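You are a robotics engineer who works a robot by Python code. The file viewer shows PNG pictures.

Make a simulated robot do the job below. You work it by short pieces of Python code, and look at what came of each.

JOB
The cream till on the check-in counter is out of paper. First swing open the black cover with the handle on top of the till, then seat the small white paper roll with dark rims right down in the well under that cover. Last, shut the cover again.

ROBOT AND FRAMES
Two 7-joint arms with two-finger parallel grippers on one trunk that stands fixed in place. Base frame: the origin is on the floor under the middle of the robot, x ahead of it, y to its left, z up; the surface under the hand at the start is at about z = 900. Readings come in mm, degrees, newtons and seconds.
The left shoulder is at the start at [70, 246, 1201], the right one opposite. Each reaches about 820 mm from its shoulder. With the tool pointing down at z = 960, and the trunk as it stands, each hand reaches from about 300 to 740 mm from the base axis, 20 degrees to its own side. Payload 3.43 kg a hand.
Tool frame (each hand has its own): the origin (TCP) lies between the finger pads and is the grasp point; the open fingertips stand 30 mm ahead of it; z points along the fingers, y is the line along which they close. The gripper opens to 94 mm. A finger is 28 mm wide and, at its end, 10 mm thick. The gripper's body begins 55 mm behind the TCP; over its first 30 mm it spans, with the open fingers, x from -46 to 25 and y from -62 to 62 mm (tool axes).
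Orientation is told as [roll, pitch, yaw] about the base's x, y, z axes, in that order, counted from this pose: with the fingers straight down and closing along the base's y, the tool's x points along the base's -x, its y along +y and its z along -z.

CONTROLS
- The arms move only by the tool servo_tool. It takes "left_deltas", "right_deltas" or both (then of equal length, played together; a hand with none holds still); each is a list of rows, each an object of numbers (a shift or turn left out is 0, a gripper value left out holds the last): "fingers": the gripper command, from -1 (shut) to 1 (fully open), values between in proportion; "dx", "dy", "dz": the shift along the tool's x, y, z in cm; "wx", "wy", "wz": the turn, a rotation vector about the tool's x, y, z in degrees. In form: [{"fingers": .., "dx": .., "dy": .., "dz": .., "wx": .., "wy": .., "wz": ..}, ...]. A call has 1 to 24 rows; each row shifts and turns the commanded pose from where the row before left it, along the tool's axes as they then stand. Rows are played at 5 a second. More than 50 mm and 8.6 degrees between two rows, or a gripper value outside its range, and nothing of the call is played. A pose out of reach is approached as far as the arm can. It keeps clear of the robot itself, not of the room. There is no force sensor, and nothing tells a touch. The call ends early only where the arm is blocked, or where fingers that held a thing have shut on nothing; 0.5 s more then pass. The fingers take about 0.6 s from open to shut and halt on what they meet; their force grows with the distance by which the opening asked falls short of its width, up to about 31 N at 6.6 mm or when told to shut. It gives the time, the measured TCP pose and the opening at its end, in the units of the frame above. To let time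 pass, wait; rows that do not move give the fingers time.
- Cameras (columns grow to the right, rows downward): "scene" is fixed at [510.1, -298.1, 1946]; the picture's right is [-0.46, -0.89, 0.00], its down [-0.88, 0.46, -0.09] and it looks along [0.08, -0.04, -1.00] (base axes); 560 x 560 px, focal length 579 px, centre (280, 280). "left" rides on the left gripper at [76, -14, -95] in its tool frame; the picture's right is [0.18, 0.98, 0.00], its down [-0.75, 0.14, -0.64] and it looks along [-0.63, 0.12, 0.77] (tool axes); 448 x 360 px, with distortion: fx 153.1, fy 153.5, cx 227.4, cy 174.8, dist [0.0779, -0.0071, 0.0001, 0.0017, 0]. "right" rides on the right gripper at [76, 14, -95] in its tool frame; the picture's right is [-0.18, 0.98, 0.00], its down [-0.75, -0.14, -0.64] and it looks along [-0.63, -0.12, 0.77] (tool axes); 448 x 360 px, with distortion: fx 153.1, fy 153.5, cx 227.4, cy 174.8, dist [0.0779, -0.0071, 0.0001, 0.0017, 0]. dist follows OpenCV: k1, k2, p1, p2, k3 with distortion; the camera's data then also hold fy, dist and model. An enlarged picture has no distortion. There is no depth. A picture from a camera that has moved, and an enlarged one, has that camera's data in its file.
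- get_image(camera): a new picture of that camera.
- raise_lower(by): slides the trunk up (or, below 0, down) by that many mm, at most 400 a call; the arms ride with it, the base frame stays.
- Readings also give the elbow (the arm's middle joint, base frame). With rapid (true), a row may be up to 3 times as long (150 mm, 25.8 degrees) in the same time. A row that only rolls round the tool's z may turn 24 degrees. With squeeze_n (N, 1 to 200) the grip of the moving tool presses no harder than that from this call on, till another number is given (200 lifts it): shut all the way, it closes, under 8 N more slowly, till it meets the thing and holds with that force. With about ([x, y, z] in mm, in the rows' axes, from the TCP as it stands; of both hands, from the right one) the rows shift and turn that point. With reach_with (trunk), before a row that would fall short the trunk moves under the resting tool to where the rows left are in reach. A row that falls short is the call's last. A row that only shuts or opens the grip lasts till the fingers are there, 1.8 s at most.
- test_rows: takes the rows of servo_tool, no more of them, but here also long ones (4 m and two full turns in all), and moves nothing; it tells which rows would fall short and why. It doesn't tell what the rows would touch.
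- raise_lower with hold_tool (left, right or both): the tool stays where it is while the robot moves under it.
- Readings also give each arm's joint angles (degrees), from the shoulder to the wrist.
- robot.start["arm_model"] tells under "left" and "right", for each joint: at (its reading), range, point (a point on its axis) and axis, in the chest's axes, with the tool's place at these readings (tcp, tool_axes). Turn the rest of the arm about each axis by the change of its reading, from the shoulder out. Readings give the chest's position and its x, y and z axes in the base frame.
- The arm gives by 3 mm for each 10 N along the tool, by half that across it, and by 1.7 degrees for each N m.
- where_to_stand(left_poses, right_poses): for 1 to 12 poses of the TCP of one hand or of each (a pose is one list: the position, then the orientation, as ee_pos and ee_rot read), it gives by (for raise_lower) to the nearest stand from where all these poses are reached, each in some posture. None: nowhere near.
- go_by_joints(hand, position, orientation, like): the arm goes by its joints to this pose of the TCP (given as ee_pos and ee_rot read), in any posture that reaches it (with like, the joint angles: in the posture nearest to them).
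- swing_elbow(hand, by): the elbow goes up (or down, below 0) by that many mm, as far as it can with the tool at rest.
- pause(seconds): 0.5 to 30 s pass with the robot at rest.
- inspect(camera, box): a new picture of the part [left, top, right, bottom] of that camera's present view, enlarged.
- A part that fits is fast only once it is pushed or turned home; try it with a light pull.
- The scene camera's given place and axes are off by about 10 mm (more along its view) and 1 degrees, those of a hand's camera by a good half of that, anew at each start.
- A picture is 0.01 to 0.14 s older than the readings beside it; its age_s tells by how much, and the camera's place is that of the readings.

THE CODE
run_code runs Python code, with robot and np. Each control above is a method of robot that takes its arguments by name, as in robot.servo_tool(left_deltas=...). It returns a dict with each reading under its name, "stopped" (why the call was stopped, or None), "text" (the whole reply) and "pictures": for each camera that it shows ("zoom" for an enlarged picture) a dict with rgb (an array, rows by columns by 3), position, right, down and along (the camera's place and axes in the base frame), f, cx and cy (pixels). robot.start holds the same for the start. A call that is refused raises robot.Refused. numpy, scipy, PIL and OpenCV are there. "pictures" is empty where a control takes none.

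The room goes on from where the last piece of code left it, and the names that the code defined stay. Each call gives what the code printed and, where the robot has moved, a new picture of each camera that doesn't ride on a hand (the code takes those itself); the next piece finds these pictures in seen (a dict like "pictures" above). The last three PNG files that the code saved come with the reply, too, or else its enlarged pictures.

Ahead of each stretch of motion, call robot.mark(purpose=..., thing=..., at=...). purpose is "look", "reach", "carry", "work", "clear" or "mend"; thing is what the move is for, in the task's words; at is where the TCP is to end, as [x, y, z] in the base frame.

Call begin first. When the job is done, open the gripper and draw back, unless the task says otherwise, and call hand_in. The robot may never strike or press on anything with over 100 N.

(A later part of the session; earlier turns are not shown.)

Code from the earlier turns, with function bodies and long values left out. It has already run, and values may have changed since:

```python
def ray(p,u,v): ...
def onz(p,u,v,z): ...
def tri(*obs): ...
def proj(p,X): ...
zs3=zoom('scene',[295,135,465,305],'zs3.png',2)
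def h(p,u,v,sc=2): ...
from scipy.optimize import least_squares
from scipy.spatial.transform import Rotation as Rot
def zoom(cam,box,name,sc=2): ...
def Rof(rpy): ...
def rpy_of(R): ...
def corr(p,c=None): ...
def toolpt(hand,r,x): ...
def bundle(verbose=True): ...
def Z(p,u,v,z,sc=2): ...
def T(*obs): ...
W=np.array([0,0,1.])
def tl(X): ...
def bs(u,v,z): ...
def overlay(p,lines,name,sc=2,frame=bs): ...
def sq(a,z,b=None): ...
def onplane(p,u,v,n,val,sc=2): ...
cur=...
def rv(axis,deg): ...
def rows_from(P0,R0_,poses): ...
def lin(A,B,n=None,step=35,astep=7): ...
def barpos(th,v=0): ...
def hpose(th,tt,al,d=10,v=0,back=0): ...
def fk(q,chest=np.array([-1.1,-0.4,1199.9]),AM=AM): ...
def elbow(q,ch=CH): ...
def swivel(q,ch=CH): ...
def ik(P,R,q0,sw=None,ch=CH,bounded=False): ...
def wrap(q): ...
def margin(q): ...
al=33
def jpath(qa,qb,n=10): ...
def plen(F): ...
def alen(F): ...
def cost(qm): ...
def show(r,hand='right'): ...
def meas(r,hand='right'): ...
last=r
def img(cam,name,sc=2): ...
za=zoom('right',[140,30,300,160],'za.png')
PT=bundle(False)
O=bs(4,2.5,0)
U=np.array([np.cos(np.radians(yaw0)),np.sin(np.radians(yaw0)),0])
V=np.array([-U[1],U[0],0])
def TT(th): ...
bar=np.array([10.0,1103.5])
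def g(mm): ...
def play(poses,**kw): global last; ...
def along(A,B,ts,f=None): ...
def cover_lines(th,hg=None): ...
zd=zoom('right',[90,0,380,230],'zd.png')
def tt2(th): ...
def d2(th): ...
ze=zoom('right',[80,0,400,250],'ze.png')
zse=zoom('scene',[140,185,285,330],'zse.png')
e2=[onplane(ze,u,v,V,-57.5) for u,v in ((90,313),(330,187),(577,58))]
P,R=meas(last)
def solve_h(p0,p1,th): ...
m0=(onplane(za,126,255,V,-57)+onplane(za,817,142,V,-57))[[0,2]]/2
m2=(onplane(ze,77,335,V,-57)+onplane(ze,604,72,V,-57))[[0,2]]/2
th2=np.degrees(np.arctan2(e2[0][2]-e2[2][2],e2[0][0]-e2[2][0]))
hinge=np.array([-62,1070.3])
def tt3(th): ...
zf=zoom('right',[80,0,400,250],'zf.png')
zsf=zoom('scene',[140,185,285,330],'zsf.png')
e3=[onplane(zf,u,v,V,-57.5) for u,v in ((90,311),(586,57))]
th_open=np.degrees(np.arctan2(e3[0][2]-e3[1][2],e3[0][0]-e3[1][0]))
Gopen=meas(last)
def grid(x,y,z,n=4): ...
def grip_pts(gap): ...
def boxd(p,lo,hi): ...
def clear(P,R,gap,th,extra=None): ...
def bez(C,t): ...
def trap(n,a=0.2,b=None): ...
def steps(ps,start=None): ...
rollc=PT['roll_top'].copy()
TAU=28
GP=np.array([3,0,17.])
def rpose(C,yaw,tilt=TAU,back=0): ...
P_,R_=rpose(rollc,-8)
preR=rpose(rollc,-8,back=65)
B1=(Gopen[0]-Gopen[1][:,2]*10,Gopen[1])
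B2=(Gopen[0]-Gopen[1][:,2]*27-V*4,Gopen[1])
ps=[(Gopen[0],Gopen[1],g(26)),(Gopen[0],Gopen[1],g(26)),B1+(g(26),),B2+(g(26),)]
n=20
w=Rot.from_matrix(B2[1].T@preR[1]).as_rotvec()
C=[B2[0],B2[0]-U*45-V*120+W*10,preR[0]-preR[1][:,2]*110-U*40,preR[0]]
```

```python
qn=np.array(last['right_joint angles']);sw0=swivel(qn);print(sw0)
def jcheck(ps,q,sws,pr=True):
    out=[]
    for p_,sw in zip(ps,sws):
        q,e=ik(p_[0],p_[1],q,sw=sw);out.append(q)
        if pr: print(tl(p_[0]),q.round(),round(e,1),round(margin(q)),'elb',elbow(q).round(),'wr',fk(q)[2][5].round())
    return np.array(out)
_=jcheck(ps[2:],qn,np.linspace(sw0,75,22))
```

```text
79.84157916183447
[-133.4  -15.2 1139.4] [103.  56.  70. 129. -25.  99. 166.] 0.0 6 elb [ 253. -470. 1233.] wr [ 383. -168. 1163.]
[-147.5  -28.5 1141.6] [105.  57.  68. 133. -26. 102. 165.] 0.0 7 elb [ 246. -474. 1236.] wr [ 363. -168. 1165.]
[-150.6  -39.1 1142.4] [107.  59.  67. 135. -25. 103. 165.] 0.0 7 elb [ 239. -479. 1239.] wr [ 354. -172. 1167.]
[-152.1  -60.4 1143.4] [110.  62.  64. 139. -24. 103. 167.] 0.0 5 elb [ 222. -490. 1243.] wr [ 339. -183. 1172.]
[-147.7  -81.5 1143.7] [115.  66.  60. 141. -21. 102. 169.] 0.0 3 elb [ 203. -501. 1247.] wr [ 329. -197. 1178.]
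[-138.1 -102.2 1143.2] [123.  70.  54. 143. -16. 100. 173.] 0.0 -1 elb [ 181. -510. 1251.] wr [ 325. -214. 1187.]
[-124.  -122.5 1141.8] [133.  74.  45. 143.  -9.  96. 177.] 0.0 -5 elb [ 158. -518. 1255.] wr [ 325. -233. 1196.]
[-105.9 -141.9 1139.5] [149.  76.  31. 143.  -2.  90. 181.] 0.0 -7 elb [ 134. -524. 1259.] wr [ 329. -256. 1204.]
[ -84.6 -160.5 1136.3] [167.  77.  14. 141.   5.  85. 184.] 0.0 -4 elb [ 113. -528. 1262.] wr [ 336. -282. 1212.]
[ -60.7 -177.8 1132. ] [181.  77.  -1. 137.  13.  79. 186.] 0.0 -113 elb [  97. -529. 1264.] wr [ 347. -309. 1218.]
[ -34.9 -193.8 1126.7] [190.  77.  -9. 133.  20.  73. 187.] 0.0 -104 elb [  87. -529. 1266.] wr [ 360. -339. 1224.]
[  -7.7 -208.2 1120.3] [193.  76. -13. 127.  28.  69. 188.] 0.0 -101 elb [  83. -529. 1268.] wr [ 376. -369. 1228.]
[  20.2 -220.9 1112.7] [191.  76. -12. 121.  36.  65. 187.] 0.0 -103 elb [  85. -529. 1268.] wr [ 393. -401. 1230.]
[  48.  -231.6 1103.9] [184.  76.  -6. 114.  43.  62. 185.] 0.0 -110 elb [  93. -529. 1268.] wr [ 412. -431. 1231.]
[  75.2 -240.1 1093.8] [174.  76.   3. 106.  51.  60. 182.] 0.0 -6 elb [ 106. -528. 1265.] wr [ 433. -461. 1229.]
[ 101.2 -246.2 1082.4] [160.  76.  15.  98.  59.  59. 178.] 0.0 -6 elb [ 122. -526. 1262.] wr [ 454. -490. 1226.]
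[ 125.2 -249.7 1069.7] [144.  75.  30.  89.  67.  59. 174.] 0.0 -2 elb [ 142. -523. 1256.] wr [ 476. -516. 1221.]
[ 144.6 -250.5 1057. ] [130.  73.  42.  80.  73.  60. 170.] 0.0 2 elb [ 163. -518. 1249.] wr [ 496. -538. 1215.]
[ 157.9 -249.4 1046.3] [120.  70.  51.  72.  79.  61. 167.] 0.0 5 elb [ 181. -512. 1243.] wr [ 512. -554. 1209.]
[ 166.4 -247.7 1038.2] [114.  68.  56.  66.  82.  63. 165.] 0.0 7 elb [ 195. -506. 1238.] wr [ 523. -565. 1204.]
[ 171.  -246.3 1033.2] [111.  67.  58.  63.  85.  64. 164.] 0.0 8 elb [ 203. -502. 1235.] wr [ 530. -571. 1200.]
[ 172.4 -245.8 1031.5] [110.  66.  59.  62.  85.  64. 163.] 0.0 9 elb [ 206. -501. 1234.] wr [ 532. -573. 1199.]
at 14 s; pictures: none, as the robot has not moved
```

```python
YR=-3
preR=rpose(rollc,YR,back=60)
Rb1=rv(V,2)@Gopen[1];Rb2=rv(V,7)@Gopen[1]
tip0=Gopen[0]+Gopen[1][:,2]*25
B1=(tip0-Gopen[1][:,2]*10-Rb1[:,2]*25,Rb1);B2=(tip0-Gopen[1][:,2]*25-V*4-Rb2[:,2]*25,Rb2)
ps=[(Gopen[0],Gopen[1],g(26)),(Gopen[0],Gopen[1],g(26)),B1+(g(26),),B2+(g(26),)]
n=18
Rmid=rv(V,-15)@Rof([0,-25,35])
def rbez(Rs,t):
    Rs=list(Rs)
    while len(Rs)>1: Rs=[Rs[i]@Rot.from_rotvec(Rot.from_matrix(Rs[i].T@Rs[i+1]).as_rotvec()*t).as_matrix() for i in range(len(Rs)-1)]
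    return Rs[0]
C=[B2[0],B2[0]-U*12-V*110,preR[0]-preR[1][:,2]*80-U*90+V*20,preR[0]]
for s1,s2 in zip(trap(n,0.1,0.25),trap(n,0.0,0.1)):
    ps.append((bez(C,s1),rbez([B2[1],Rmid,preR[1]],s2),g(np.interp(s1,[0.3,0.75],[26,84]))))
print(steps(ps))
for p_ in ps: print(tl(p_[0]),clear(p_[0],p_[1],(p_[2]+1)/2*94.3,th_open))
_=jcheck(ps[2:],qn,np.linspace(sw0,80,20))
print(robot.test_rows(right_deltas=rows_from(*cur['right'],ps))['text'])
print(robot.test_rows(right_deltas=rows_from(*cur['right'],ps[1::2]+[rpose(rollc,YR),rpose(rollc+[0,0,100],YR),rpose(bs(100,-120,1150),20),rpose(bs(0,0,1150),45),rpose(bs(0,0,1087),45)]))['text'])
```

```text
([5, 0, 10, 18, 6, 19, 23, 25, 27, 29, 31, 32, 33, 34, 34, 33, 33, 31, 23, 16, 9, 3], [0.4, 0.0, 2.0, 5.0, 7.0, 6.8, 6.5, 6.2, 6.0, 5.8, 5.6, 5.4, 5.2, 5.0, 4.9, 4.8, 4.7, 4.7, 4.7, 4.7, 3.9, 1.3])
[-125.1   -9.7 1138.2] {'cover': 4, 'handle': 6, 'hous': 54, 'base': 106, 'tower': 95, 'boxes': 144}
[-125.1   -9.7 1138.2] {'cover': 4, 'handle': 6, 'hous': 54, 'base': 106, 'tower': 95, 'boxes': 144}
[-133.3  -15.2 1140.2] {'cover': 11, 'handle': 6, 'hous': 61, 'base': 108, 'tower': 104, 'boxes': 143}
[-145.3  -27.4 1143.8] {'cover': 21, 'handle': 7, 'hous': 72, 'base': 113, 'tower': 120, 'boxes': 144}
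[-145.7  -33.6 1143.8] {'cover': 21, 'handle': 3, 'hous': 74, 'base': 111, 'tower': 123, 'boxes': 147}
[-144.3  -52.1 1143.1] {'cover': 20, 'handle': 3, 'hous': 74, 'base': 110, 'tower': 137, 'boxes': 140}
[-137.6  -74.1 1141.1] {'cover': 18, 'handle': 10, 'hous': 70, 'base': 105, 'tower': 153, 'boxes': 130}
[-126.   -95.8 1138. ] {'cover': 17, 'handle': 31, 'hous': 67, 'base': 99, 'tower': 169, 'boxes': 123}
[-110.  -116.9 1133.7] {'cover': 34, 'handle': 53, 'hous': 64, 'base': 96, 'tower': 187, 'boxes': 117}
[ -90.4 -137.2 1128.4] {'cover': 52, 'handle': 75, 'hous': 62, 'base': 96, 'tower': 204, 'boxes': 114}
[ -67.5 -156.5 1122. ] {'cover': 67, 'handle': 96, 'hous': 67, 'base': 97, 'tower': 218, 'boxes': 111}
[ -42.2 -174.5 1114.6] {'cover': 83, 'handle': 106, 'hous': 79, 'base': 98, 'tower': 231, 'boxes': 107}
[ -14.9 -191.  1106.3] {'cover': 100, 'handle': 120, 'hous': 91, 'base': 101, 'tower': 245, 'boxes': 103}
[  13.8 -205.9 1097. ] {'cover': 117, 'handle': 138, 'hous': 103, 'base': 104, 'tower': 257, 'boxes': 99}
[  43.2 -218.7 1086.8] {'cover': 140, 'handle': 160, 'hous': 112, 'base': 107, 'tower': 266, 'boxes': 100}
[  72.9 -229.5 1075.8] {'cover': 161, 'handle': 186, 'hous': 119, 'base': 109, 'tower': 274, 'boxes': 106}
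[ 102.1 -237.8 1063.9] {'cover': 185, 'handle': 213, 'hous': 125, 'base': 112, 'tower': 284, 'boxes': 117}
[ 130.3 -243.6 1051.3] {'cover': 208, 'handle': 238, 'hous': 135, 'base': 113, 'tower': 295, 'boxes': 131}
[ 151.2 -246.1 1041. ] {'cover': 225, 'handle': 255, 'hous': 143, 'base': 112, 'tower': 303, 'boxes': 143}
[ 165.4 -246.8 1033.3] {'cover': 236, 'handle': 267, 'hous': 149, 'base': 110, 'tower': 308, 'boxes': 150}
[ 173.5 -246.7 1028.7] {'cover': 241, 'handle': 275, 'hous': 153, 'base': 108, 'tower': 310, 'boxes': 153}
[ 176.2 -246.6 1027.1] {'cover': 243, 'handle': 277, 'hous': 155, 'base': 108, 'tower': 311, 'boxes': 155}
[-133.3  -15.2 1140.2] [104.  56.  70. 129. -22.  98. 167.] 0.0 5 elb [ 251. -471. 1235.] wr [ 383. -169. 1169.]
[-145.3  -27.4 1143.8] [107.  58.  70. 132. -15.  98. 167.] 0.0 5 elb [ 241. -477. 1243.] wr [ 368. -171. 1187.]
[-145.7  -33.6 1143.8] [109.  59.  71. 132.  -6.  97. 169.] 0.0 3 elb [ 236. -480. 1249.] wr [ 369. -175. 1204.]
[-144.3  -52.1 1143.1] [114.  62.  70. 134.   3.  94. 171.] 0.0 1 elb [ 218. -490. 1255.] wr [ 363. -189. 1220.]
[-137.6  -74.1 1141.1] [120.  67.  66. 135.  12.  91. 173.] 0.0 -1 elb [ 194. -502. 1259.] wr [ 359. -211. 1232.]
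[-126.   -95.8 1138. ] [129.  71.  58. 136.  21.  86. 174.] 0.0 -2 elb [ 169. -513. 1262.] wr [ 360. -237. 1242.]
[-110.  -116.9 1133.7] [142.  75.  46. 134.  29.  80. 175.] 0.0 -3 elb [ 145. -520. 1264.] wr [ 364. -266. 1249.]
[ -90.4 -137.2 1128.4] [157.  77.  30. 132.  38.  75. 174.] 0.0 -2 elb [ 124. -525. 1266.] wr [ 371. -298. 1254.]
[ -67.5 -156.5 1122. ] [171.  77.  16. 128.  45.  71. 172.] 0.0 -1 elb [ 109. -527. 1266.] wr [ 381. -331. 1256.]
[ -42.2 -174.5 1114.6] [179.  77.   6. 124.  52.  68. 169.] 0.0 -9 elb [ 100. -528. 1266.] wr [ 393. -365. 1255.]
[ -14.9 -191.  1106.3] [181.  77.   3. 118.  59.  65. 166.] 0.0 -113 elb [  98. -529. 1264.] wr [ 407. -399. 1253.]
[  13.8 -205.9 1097. ] [177.  78.   4. 111.  65.  64. 162.] 0.0 -7 elb [ 101. -529. 1262.] wr [ 423. -433. 1249.]
[  43.2 -218.7 1086.8] [168.  78.  11. 104.  70.  64. 159.] 0.0 2 elb [ 111. -529. 1257.] wr [ 440. -466. 1243.]
[  72.9 -229.5 1075.8] [154.  78.  24.  96.  74.  64. 156.] 0.0 16 elb [ 124. -528. 1252.] wr [ 458. -497. 1235.]
[ 102.1 -237.8 1063.9] [137.  77.  39.  87.  77.  64. 153.] 0.0 19 elb [ 142. -525. 1245.] wr [ 477. -525. 1226.]
[ 130.3 -243.6 1051.3] [121.  75.  53.  77.  81.  65. 151.] 0.0 21 elb [ 162. -520. 1237.] wr [ 496. -550. 1215.]
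[ 151.2 -246.1 1041. ] [111.  72.  62.  69.  83.  65. 150.] 0.0 22 elb [ 181. -513. 1229.] wr [ 512. -567. 1206.]
[ 165.4 -246.8 1033.3] [106.  69.  67.  63.  84.  66. 151.] 0.0 21 elb [ 196. -507. 1224.] wr [ 524. -578. 1200.]
[ 173.5 -246.7 1028.7] [103.  67.  70.  60.  84.  67. 153.] 0.0 19 elb [ 206. -502. 1221.] wr [ 531. -582. 1196.]
[ 176.2 -246.6 1027.1] [102.  66.  70.  58.  84.  67. 154.] 0.0 18 elb [ 209. -501. 1219.] wr [ 534. -584. 1195.]
every row is in reach
every row is in reach
at 14 s; pictures: scene
```

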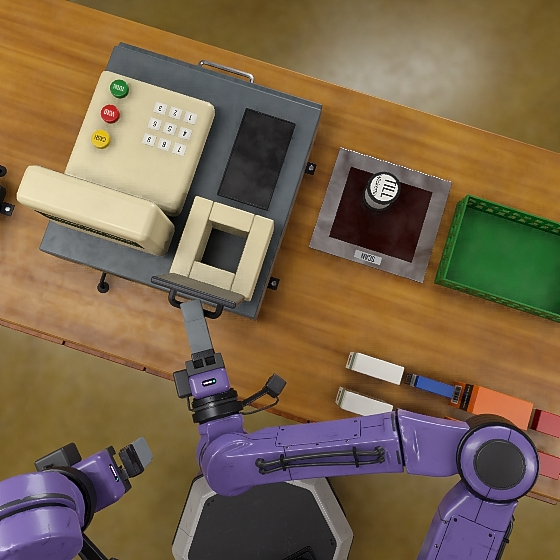

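```python
def tippose(tip,R,f=None): return (tip-R[:,2]*25,R,f)
z_=Gopen[1][:,2]
ps=[(Gopen[0],Gopen[1],g(26)),(Gopen[0],Gopen[1],g(26)),tippose(tip0-z_*8,rv(V,1)@Gopen[1]),tippose(tip0-z_*21-V*2,rv(V,5)@Gopen[1]),tippose(tip0-z_*33-V*7,rv(V,11)@Gopen[1])]
for p_ in ps: print(tl(p_[0]),clear(p_[0],p_[1],26,th_open))
t_=robot.test_rows(right_deltas=rows_from(*cur['right'],ps))['text'];print(t_)
assert t_.startswith('every')
robot.mark(purpose='clear',thing='handle of the black cover',at=ps[-1][0].round().tolist())
r=play(ps)
zg=zoom('right',[80,0,400,250],'zg.png');overlay(zg,cover_lines(100),'zg.png')
```

```text
[-125.1   -9.7 1138.2] {'cover': 4, 'handle': 6, 'hous': 54, 'base': 106, 'tower': 95, 'boxes': 144}
[-125.1   -9.7 1138.2] {'cover': 4, 'handle': 6, 'hous': 54, 'base': 106, 'tower': 95, 'boxes': 144}
[-131.7  -14.1 1139.6] {'cover': 10, 'handle': 6, 'hous': 59, 'base': 108, 'tower': 102, 'boxes': 143}
[-142.2  -23.2 1142.6] {'cover': 19, 'handle': 6, 'hous': 69, 'base': 112, 'tower': 115, 'boxes': 143}
[-151.5  -34.8 1146.2] {'cover': 27, 'handle': 8, 'hous': 79, 'base': 116, 'tower': 128, 'boxes': 146}
every row is in reach
t 16.0 stop None pos [539.1, -205.6, 1146.0] [-153.6  -35.1 1146. ] rot [-73.5, -10.6, 76.7] gap 25.7 q [105.1, 60.2, 74.5, 134.5, -10.7, 98.1, 165.9] elb [237.1, -483.4, 1237.0] chest [-0.0, -0.2, 1201.8]
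err (u,v,z) [-2.1 -0.2 -0.2] rot err [ 0.1 -0.  -0.1]
["right joints allow a turn about the tool's z of: [50.0, -330.0]"]
zg.png (358, 448, 3) 230.2 209.0 245.3
at 16 s; pictures: scene, zg.png
```

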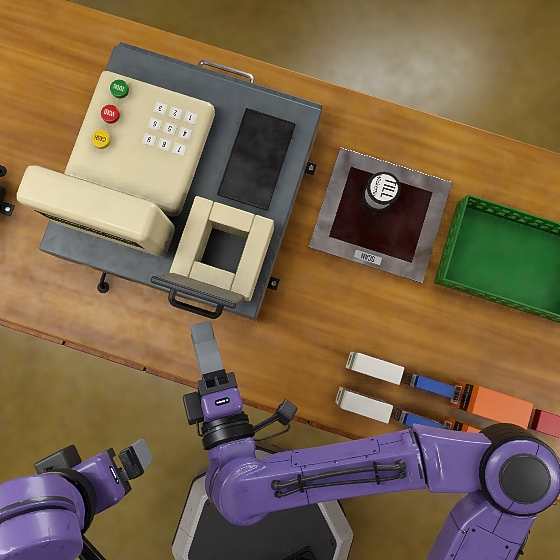

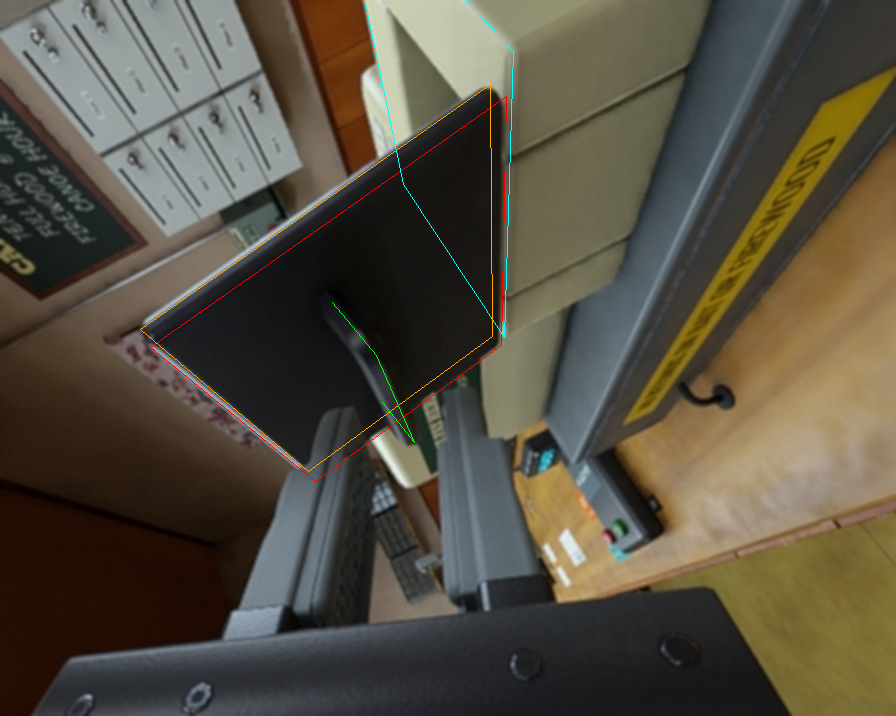

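```python
def tip(p): return p[0]+p[1][:,2]*25
A=cur['right'];n=19
Rmid=rv(V,-15)@Rof([0,-25,38])
C=[tip(A),tip(A)-U*18-V*125,tip(preR)-preR[1][:,2]*80-U*90+V*20,tip(preR)]
ps=[tippose(bez(C,s1),rbez([A[1],Rmid,preR[1]],s2),g(np.interp(s1,[0.35,0.8],[26,84]))) for s1,s2 in zip(trap(n,0.15,0.25),trap(n,0.05,0.1))]
print(steps(ps))
cl=[clear(p_[0],p_[1],(p_[2]+1)/2*94.3,th_open) for p_ in ps]
print([c_['handle'] for c_ in cl],[c_['cover'] for c_ in cl],min(c_['boxes'] for c_ in cl))
t_=robot.test_rows(right_deltas=rows_from(*cur['right'],ps))['text'];print(t_)
assert t_.startswith('every') and min(min(c_.values()) for c_ in cl)>=7
robot.mark(purpose='reach',thing='paper roll',at=rpose(rollc,YR)[0].round().tolist())
r=play(ps)
def circ(c,r_,z): return [(c[0]+r_*np.cos(a),c[1]+r_*np.sin(a),z) for a in np.linspace(0,2*np.pi,41)]
zh=zoom('right',[140,40,300,170],'zh.png')
rc=tl(rollc);overlay(zh,[('red',circ(rc,29.2,rc[2])),('cyan',circ(rc,29.2,903))],'o1.png')
R2=img('right','r2.png')
```

```text
([4, 12, 21, 24, 25, 27, 29, 31, 32, 33, 33, 33, 33, 32, 29, 22, 15, 9, 3], [3.4, 6.2, 6.0, 5.8, 5.6, 5.4, 5.2, 5.1, 5.0, 4.8, 4.8, 4.7, 4.7, 4.7, 4.7, 4.7, 4.8, 3.8, 1.3])
[7, 10, 17, 30, 51, 70, 90, 110, 122, 133, 150, 170, 194, 220, 242, 257, 268, 275, 277] [26, 26, 26, 25, 34, 53, 69, 83, 99, 113, 129, 150, 171, 191, 212, 227, 237, 241, 243] 103
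every row is in reach
t 20.4 stop None pos [623.8, -589.2, 1027.7] [ 177.6 -246.4 1027.7] rot [0.1, -28.2, -3.0] gap 84.0 q [94.5, 67.5, 81.8, 58.6, 77.7, 70.0, 153.6] elb [208.3, -504.3, 1206.3] chest [-0.2, -0.4, 1201.4]
err (u,v,z) [1.4 0.2 0.6] rot err [-0.1 -0.2 -0. ]
["right joints allow a turn about the tool's z of: [20.0, -320.0]"]
zh.png (358, 448, 3) 437.2 244.5 368.5
at 20 s; pictures: scene, zh.png, o1.png, r2.png
```

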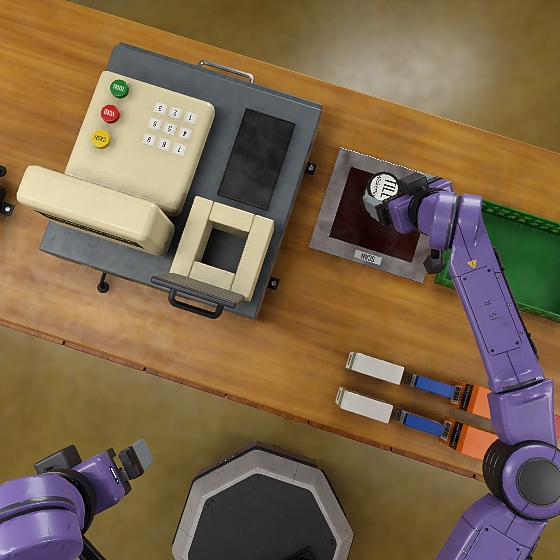

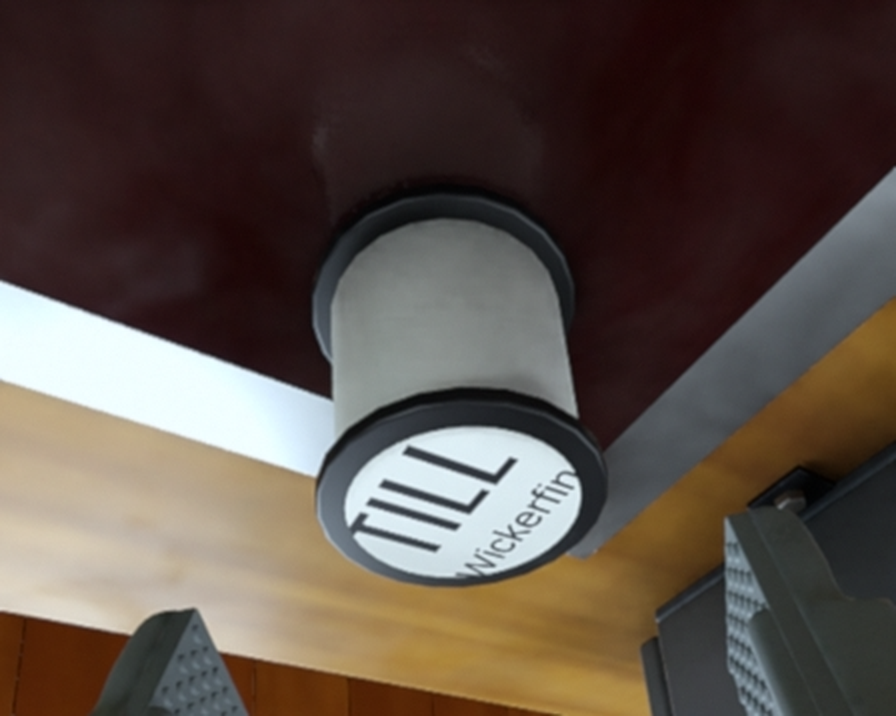

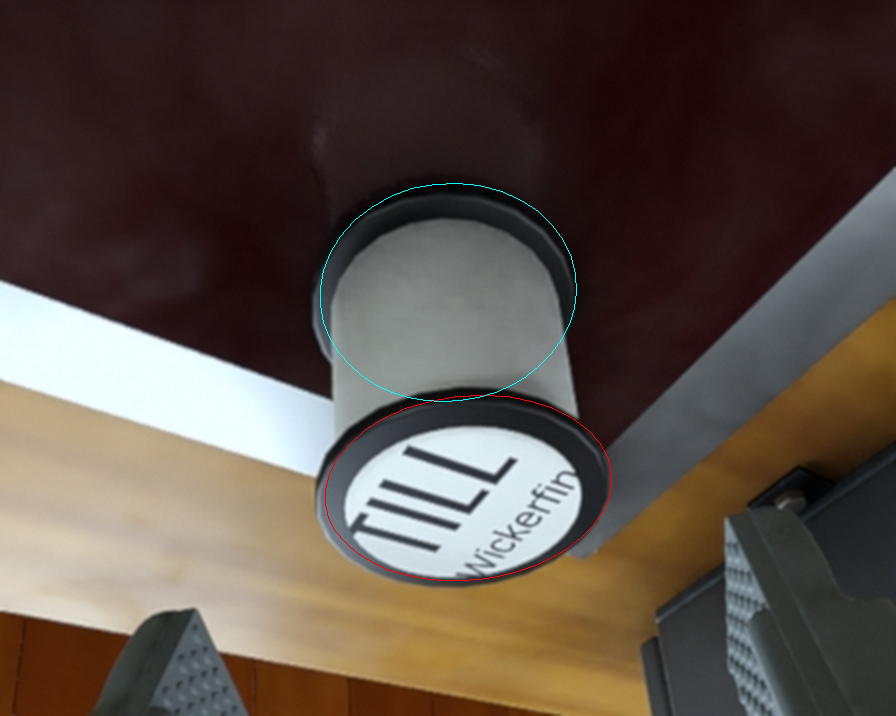

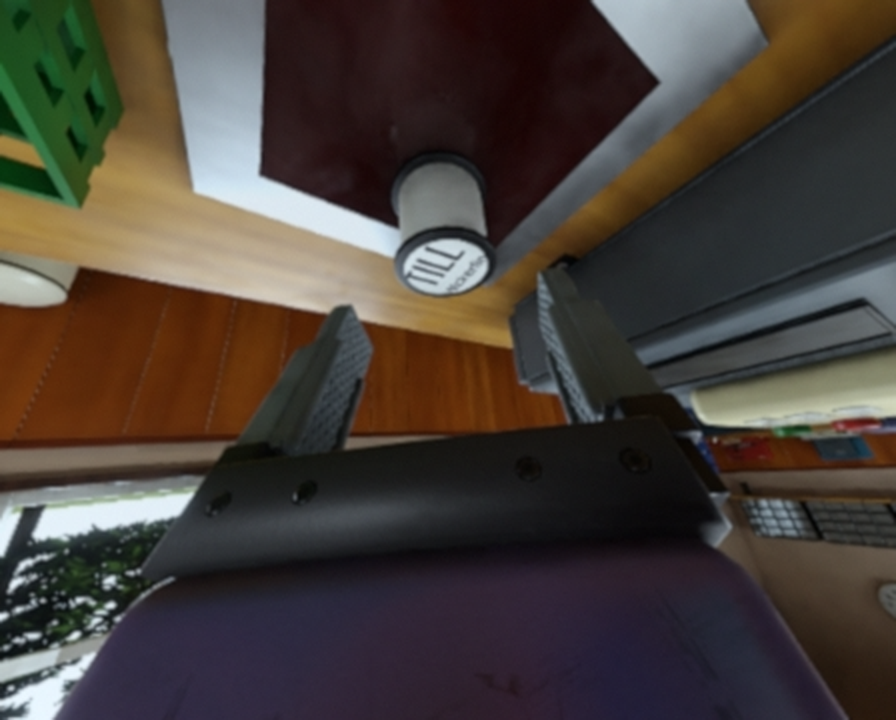

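```python
def fitcirc(p,uv,z):
    X=np.array([Z(p,u,v,z) for u,v in uv])[:,:2]
    s_=least_squares(lambda c:np.linalg.norm(X-c[:2],axis=1)-c[2],[*X.mean(0),29]);return s_.x.round(1),np.abs(s_.fun).max().round(2)
lab=[(345,505),(380,448),(470,426),(550,446),(582,492),(540,553),(450,577),(375,555)]
for z in (955,957.7,960): print(z,fitcirc(zh,lab,z),fitcirc(zs3,[(497,347),(587,258),(678,347),(587,436)],z))
c_=fitcirc(zh,lab,958)[0]
rollc=np.array([c_[0],c_[1],958.0]);print(rollc)
assert np.linalg.norm(rollc-PT['roll_top'])<4
Gr=rpose(rollc,YR)
off=meas(last)[0]-cur['right'][0]
Gc=(Gr[0]-0.5*off,Gr[1])
robot.mark(purpose='reach',thing='paper roll',at=Gr[0].round().tolist())
r=play(along(cur['right'],Gc,[.15,.42,.7,.9,1])+[Gc+(None,),Gc+(-1,)],squeeze_n=22)
zi=zoom('right',[130,50,320,200],'zi.png')
rc=tl(rollc);overlay(zi,[('red',circ(rc,29.5,rc[2])),('cyan',circ(rc,29.5,903))],'o1.png')
```

```text
955 (array([ 661.8, -592.6,   25.2]), np.float64(0.7)) (array([ 656.5, -591.3,   24.4]), np.float64(0.07))
957.7 (array([ 658.3, -592. ,   24.6]), np.float64(0.68)) (array([ 656.1, -590.5,   24.3]), np.float64(0.07))
960 (array([ 655.3, -591.4,   24.1]), np.float64(0.67)) (array([ 655.8, -589.8,   24.3]), np.float64(0.07))
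[ 657.9 -591.9  958. ]
t 22.8 stop None pos [653.7, -590.6, 974.7] [ 199.7 -226.3  974.7] rot [0.2, -28.2, -3.0] gap 58.4 q [86.5, 57.1, 83.1, 42.6, 85.7, 64.0, 148.1] elb [250.3, -471.4, 1184.4] chest [-0.1, -0.3, 1201.4]
err (u,v,z) [0.8 1.6 0.6] rot err [-0.2 -0.2 -0. ]
["right joints allow a turn about the tool's z of: [20.0, -320.0]"]
zi.png (358, 448, 3) 371.5 229.9 293.3
at 23 s; pictures: scene, zi.png, o1.png
```

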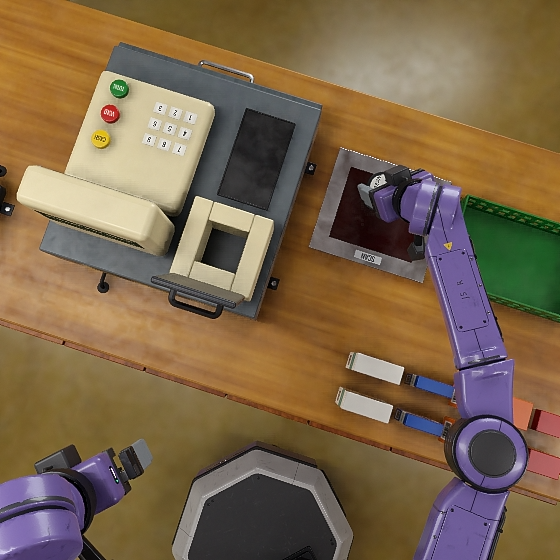

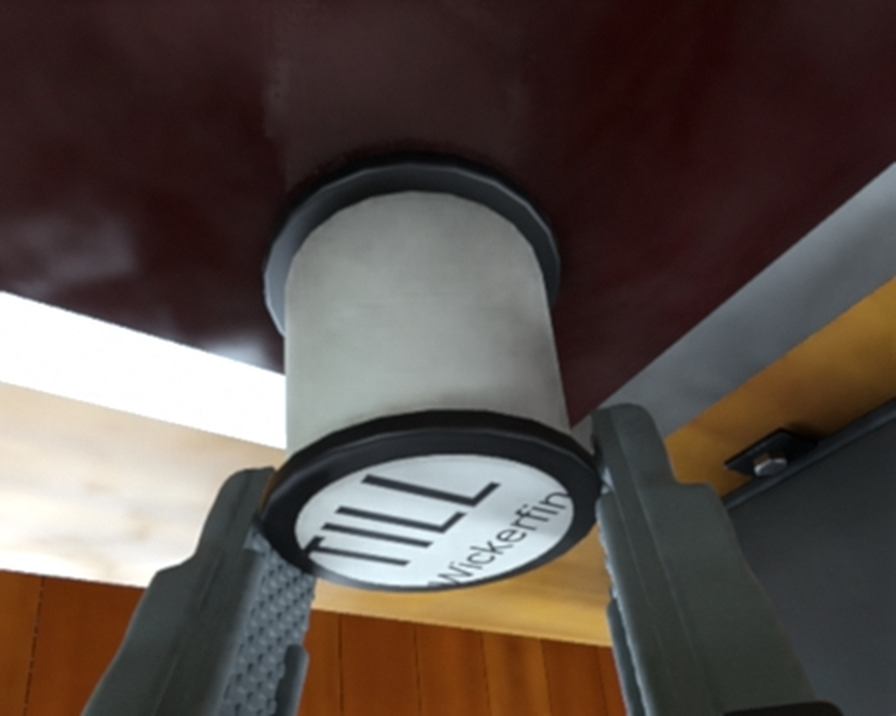

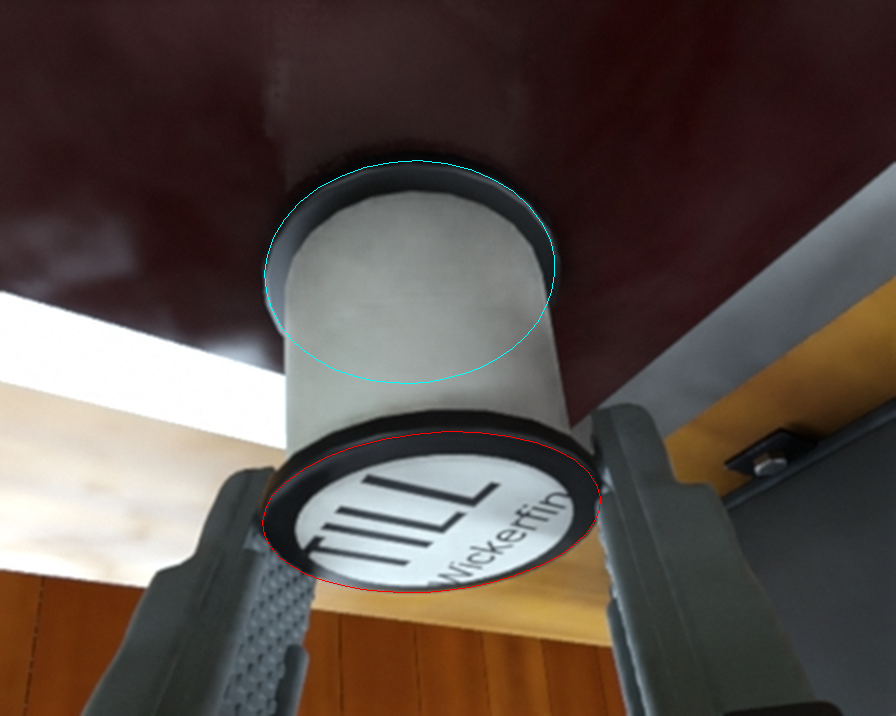

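```python
P,R=meas(last);GP=R.T@(rollc-P);print('roll top in tool',GP)
axis_t=R.T@W
e1_=np.array([0,1.,0]);e2_=np.cross(axis_t,e1_)
rollpts=np.array([GP-axis_t*hh+30*(np.cos(a)*e1_+np.sin(a)*e2_) for hh in (0,28,56) for a in np.linspace(0,2*np.pi,17)])
c0=cur['right'][0]+cur['right'][1]@GP
c3=bs(-0.3,-0.3,1139)
C=[c0,c0+W*150,bs(110,-125,1190),bs(8,-9,1165),c3]
tt_=np.linspace(0,1,201);cv=np.array([bez(C,t) for t in tt_]);sl=np.r_[0,np.cumsum(np.linalg.norm(np.diff(cv,axis=0),axis=1))]
n=20;ps=[]
for s1 in trap(n,0.25,0.3):
    t=np.interp(s1*sl[-1],sl,tt_);x=np.clip((s1-0.05)/0.92,0,1);x=0.5*x+0.5*x*x*(3-2*x)
    ps.append(rpose(bez(C,t),YR+(45-YR)*x))
print(steps(ps))
cl=[clear(p_[0],p_[1],58,th_open) for p_ in ps];cr=[clear(p_[0],p_[1],58,th_open,rollpts) for p_ in ps]
print([min(c_.values()) for c_ in cl],[min(c_.values()) for c_ in cr])
print(clear(*rpose(bs(0,0,1087),45),72,th_open))
t_=robot.test_rows(right_deltas=rows_from(*cur['right'],ps+[rpose(bs(0,0,1087),45)]))['text'];print(t_)
assert t_.startswith('every') and min(min(c_.values()) for c_ in cl+cr)>=14
robot.mark(purpose='carry',thing='paper roll (to the well)',at=rpose(bs(0,0,1087),45)[0].round().tolist())
r=play(ps)
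def roll_lines():
    P,R=meas(last)
    return [(col,[tuple(tl(P+R@(GP-axis_t*hh+30*(np.cos(a)*e1_+np.sin(a)*e2_)))) for a in np.linspace(0,2*np.pi,41)]) for col,hh in (('red',0),('yellow',56))]
zj=zoom('right',[100,10,340,200],'zj.png')
overlay(zj,roll_lines()+[('cyan',sq(34,1066)),('cyan',sq(63.5,1066)),('lime',circ((0,0),30,1066))],'o1.png')
zsj=zoom('scene',[160,185,305,330],'zsj.png')
```

```text
roll top in tool [ 4.135235   -1.13680608 16.72804542]
([3, 9, 14, 20, 26, 29, 29, 29, 29, 29, 29, 29, 29, 29, 26, 22, 17, 12, 7, 2], [0.0, 0.0, 0.3, 1.5, 2.5, 3.3, 3.8, 4.1, 4.4, 4.5, 4.5, 4.3, 4.1, 3.7, 3.0, 2.0, 1.3, 0.6, 0.0, 0.0])
[99, 98, 98, 95, 93, 94, 100, 108, 95, 84, 77, 75, 75, 76, 67, 53, 42, 34, 29, 28] [113, 113, 112, 110, 104, 95, 85, 78, 76, 74, 52, 35, 34, 36, 35, 32, 28, 23, 18, 16]
{'cover': 12, 'handle': 29, 'hous': 4, 'base': 66, 'tower': 67, 'boxes': 184}
every row is in reach
t 27.2 stop None pos [668.3, -292.2, 1156.5] [  -1.    -4.9 1156.5] rot [-0.1, -28.0, 45.0] gap 58.4 q [107.2, 46.0, 82.8, 64.8, 84.8, 88.7, 127.1] elb [284.0, -433.9, 1262.6] chest [0.2, -0.5, 1201.4]
err (u,v,z) [ 0.5 -0.4  0.8] rot err [ 0.1  0.  -0. ]
["right joints allow a turn about the tool's z of: [40.0, -290.0]"]
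zj.png (358, 448, 3) 298.1 237.5 304.1
zsj.png (560, 560, 3) 2236.7 463.4 366.9
at 27 s; pictures: scene, zj.png, o1.png, zsj.png
```

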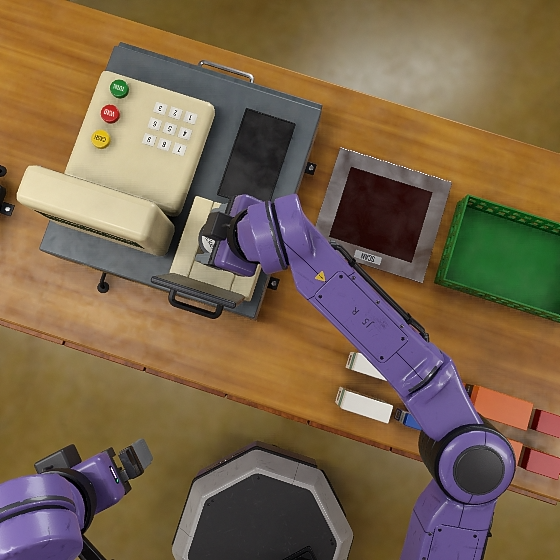

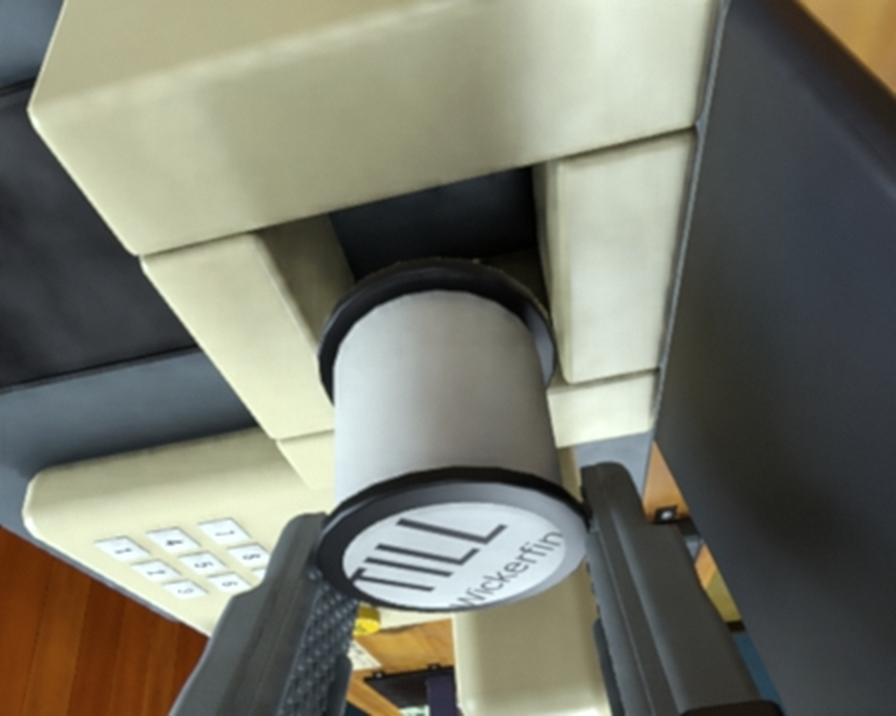

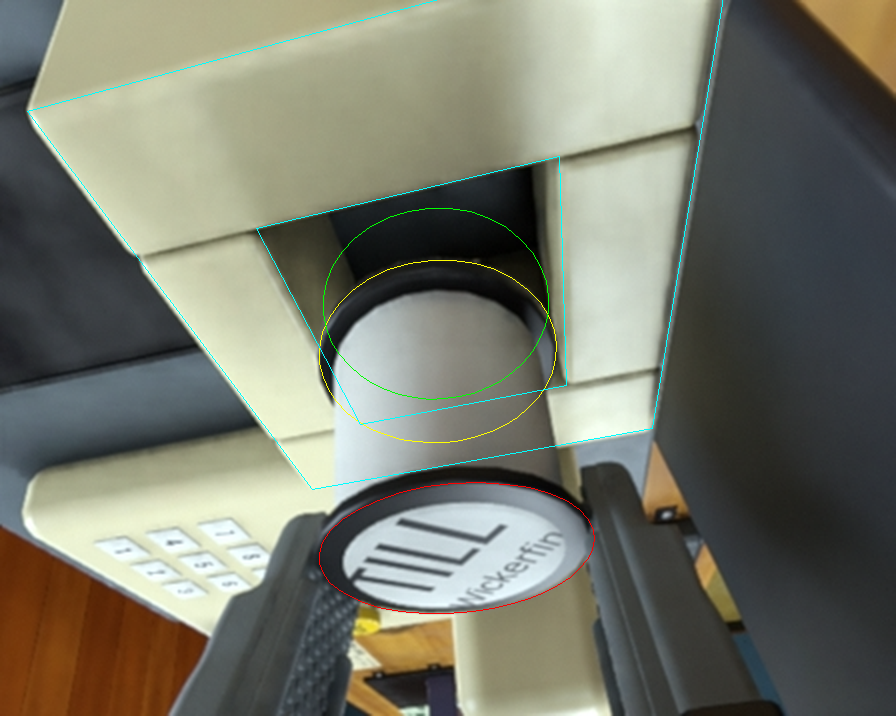

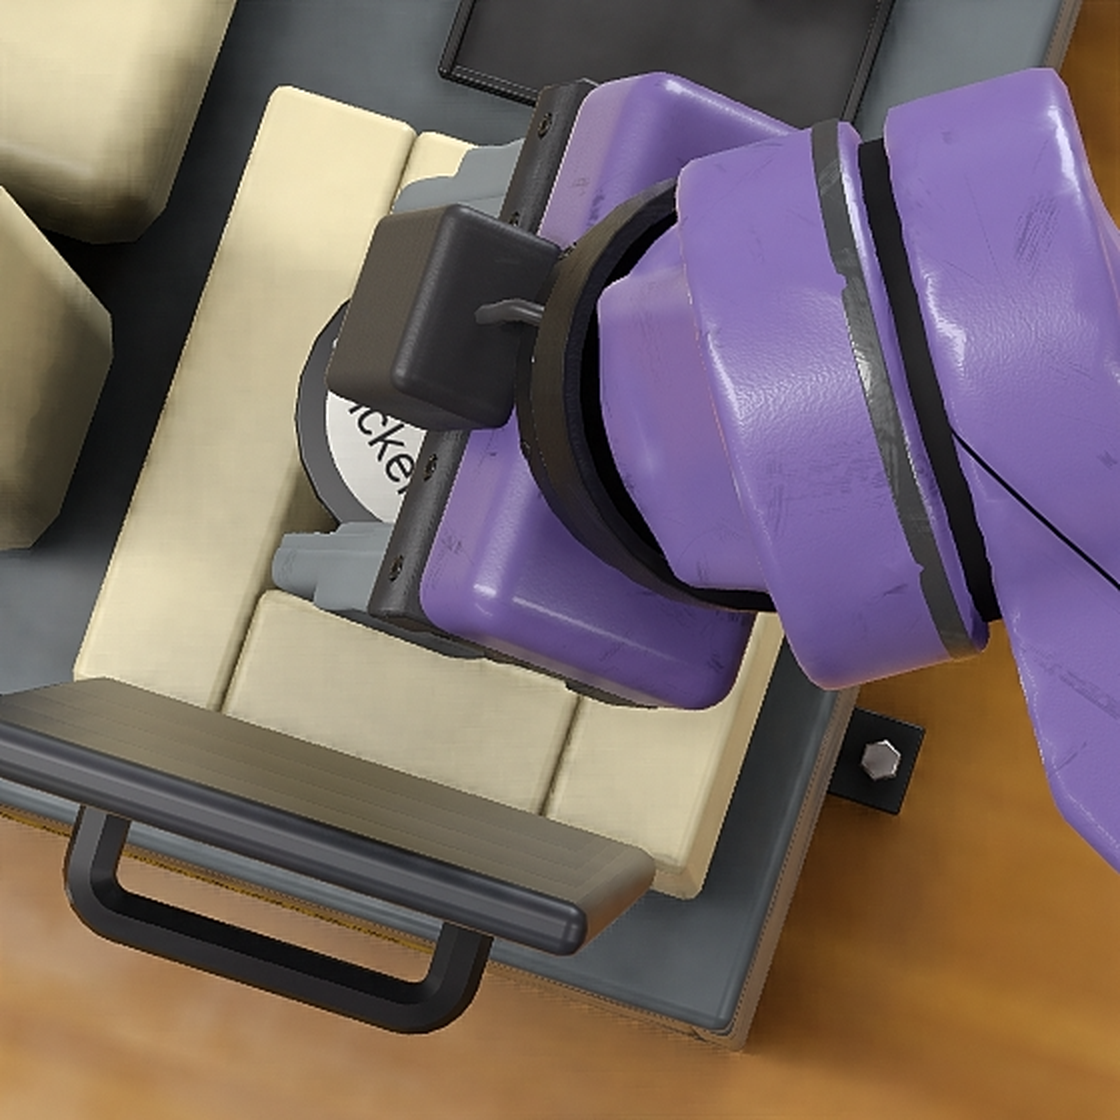

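```python
Gp=rpose(bs(-0.7,0.2,1084.5),45)
print('finger corner z',(Gp[0]+Gp[1]@np.array([14,0,30]))[2])
robot.mark(purpose='carry',thing='paper roll (down into the well)',at=Gp[0].round().tolist())
r=play(along(cur['right'],Gp,trap(7,0.25,0.35)))
zk=zoom('right',[100,10,340,200],'zk.png')
overlay(zk,roll_lines()+[('cyan',sq(34,1066)),('cyan',sq(63.5,1066))],'o1.png')
```

```text
finger corner z 1068.1503330062794
t 28.9 stop None pos [669.1, -291.4, 1100.6] [  -1.    -3.8 1100.6] rot [-0.1, -28.0, 45.0] gap 58.4 q [101.8, 47.7, 82.7, 68.0, 85.6, 81.7, 129.9] elb [282.0, -441.2, 1241.4] chest [0.1, -0.4, 1201.4]
err (u,v,z) [ 0.9  0.2 -0.6] rot err [ 0.1  0.  -0. ]
["right joints allow a turn about the tool's z of: [40.0, -300.0]"]
zk.png (358, 448, 3) 298.1 237.5 304.1
at 29 s; pictures: scene, zk.png, o1.png
```

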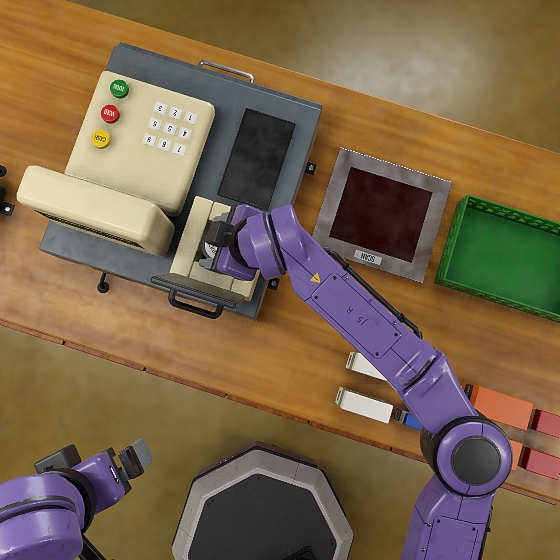

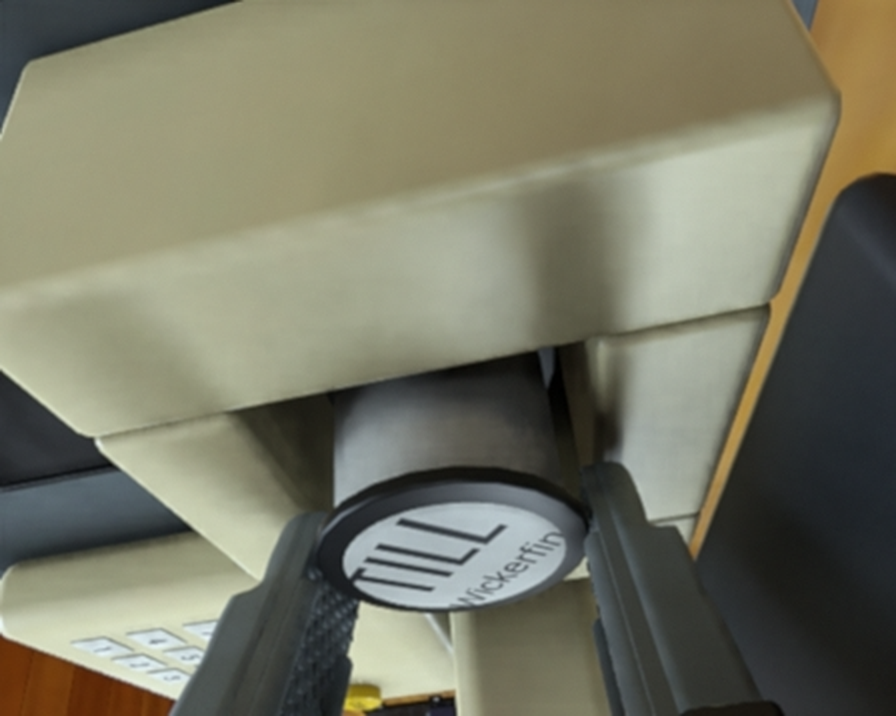

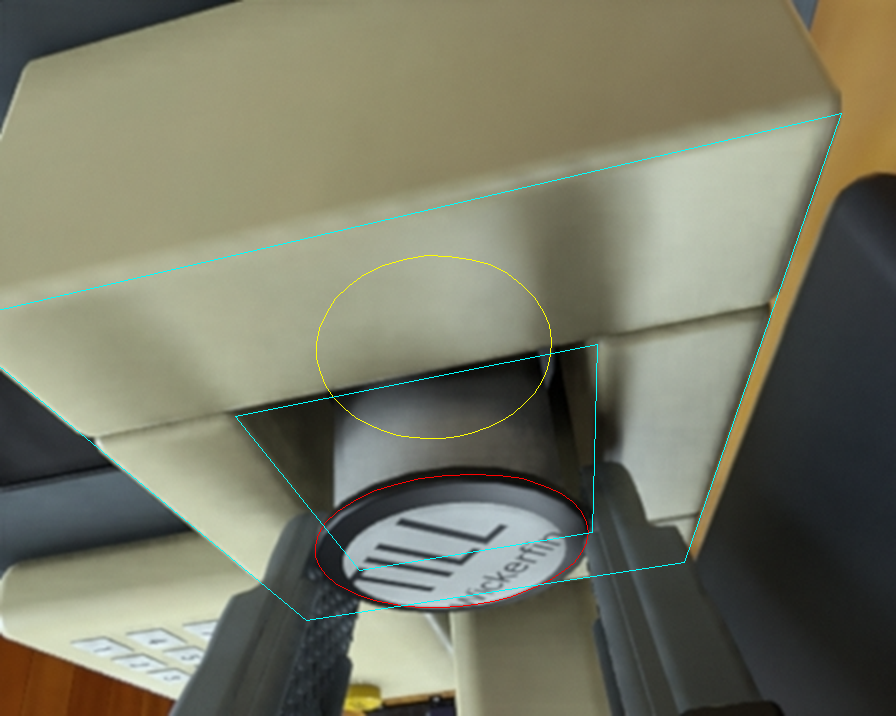

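```python
robot.mark(purpose='clear',thing='paper roll',at=cur['right'][0].round().tolist())
r=play([cur['right']+(g(70),)])
zm=zoom('right',[100,10,340,200],'zm.png')
overlay(zm,[('red',circ((0,0),30,1057)),('cyan',sq(34,1066))],'o1.png')
```

```text
t 29.4 stop None pos [669.3, -291.5, 1100.4] [  -0.8   -3.7 1100.4] rot [-0.1, -28.0, 45.0] gap 69.5 q [101.7, 47.6, 82.7, 67.9, 85.6, 81.6, 129.8] elb [282.0, -442.7, 1242.1] chest [-0.0, -0.3, 1201.4]
err (u,v,z) [ 1.1  0.3 -0.8] rot err [ 0.1  0.  -0. ]
["right joints allow a turn about the tool's z of: [40.0, -300.0]"]
zm.png (358, 448, 3) 298.1 237.5 304.1
at 30 s; pictures: scene, zm.png, o1.png
```

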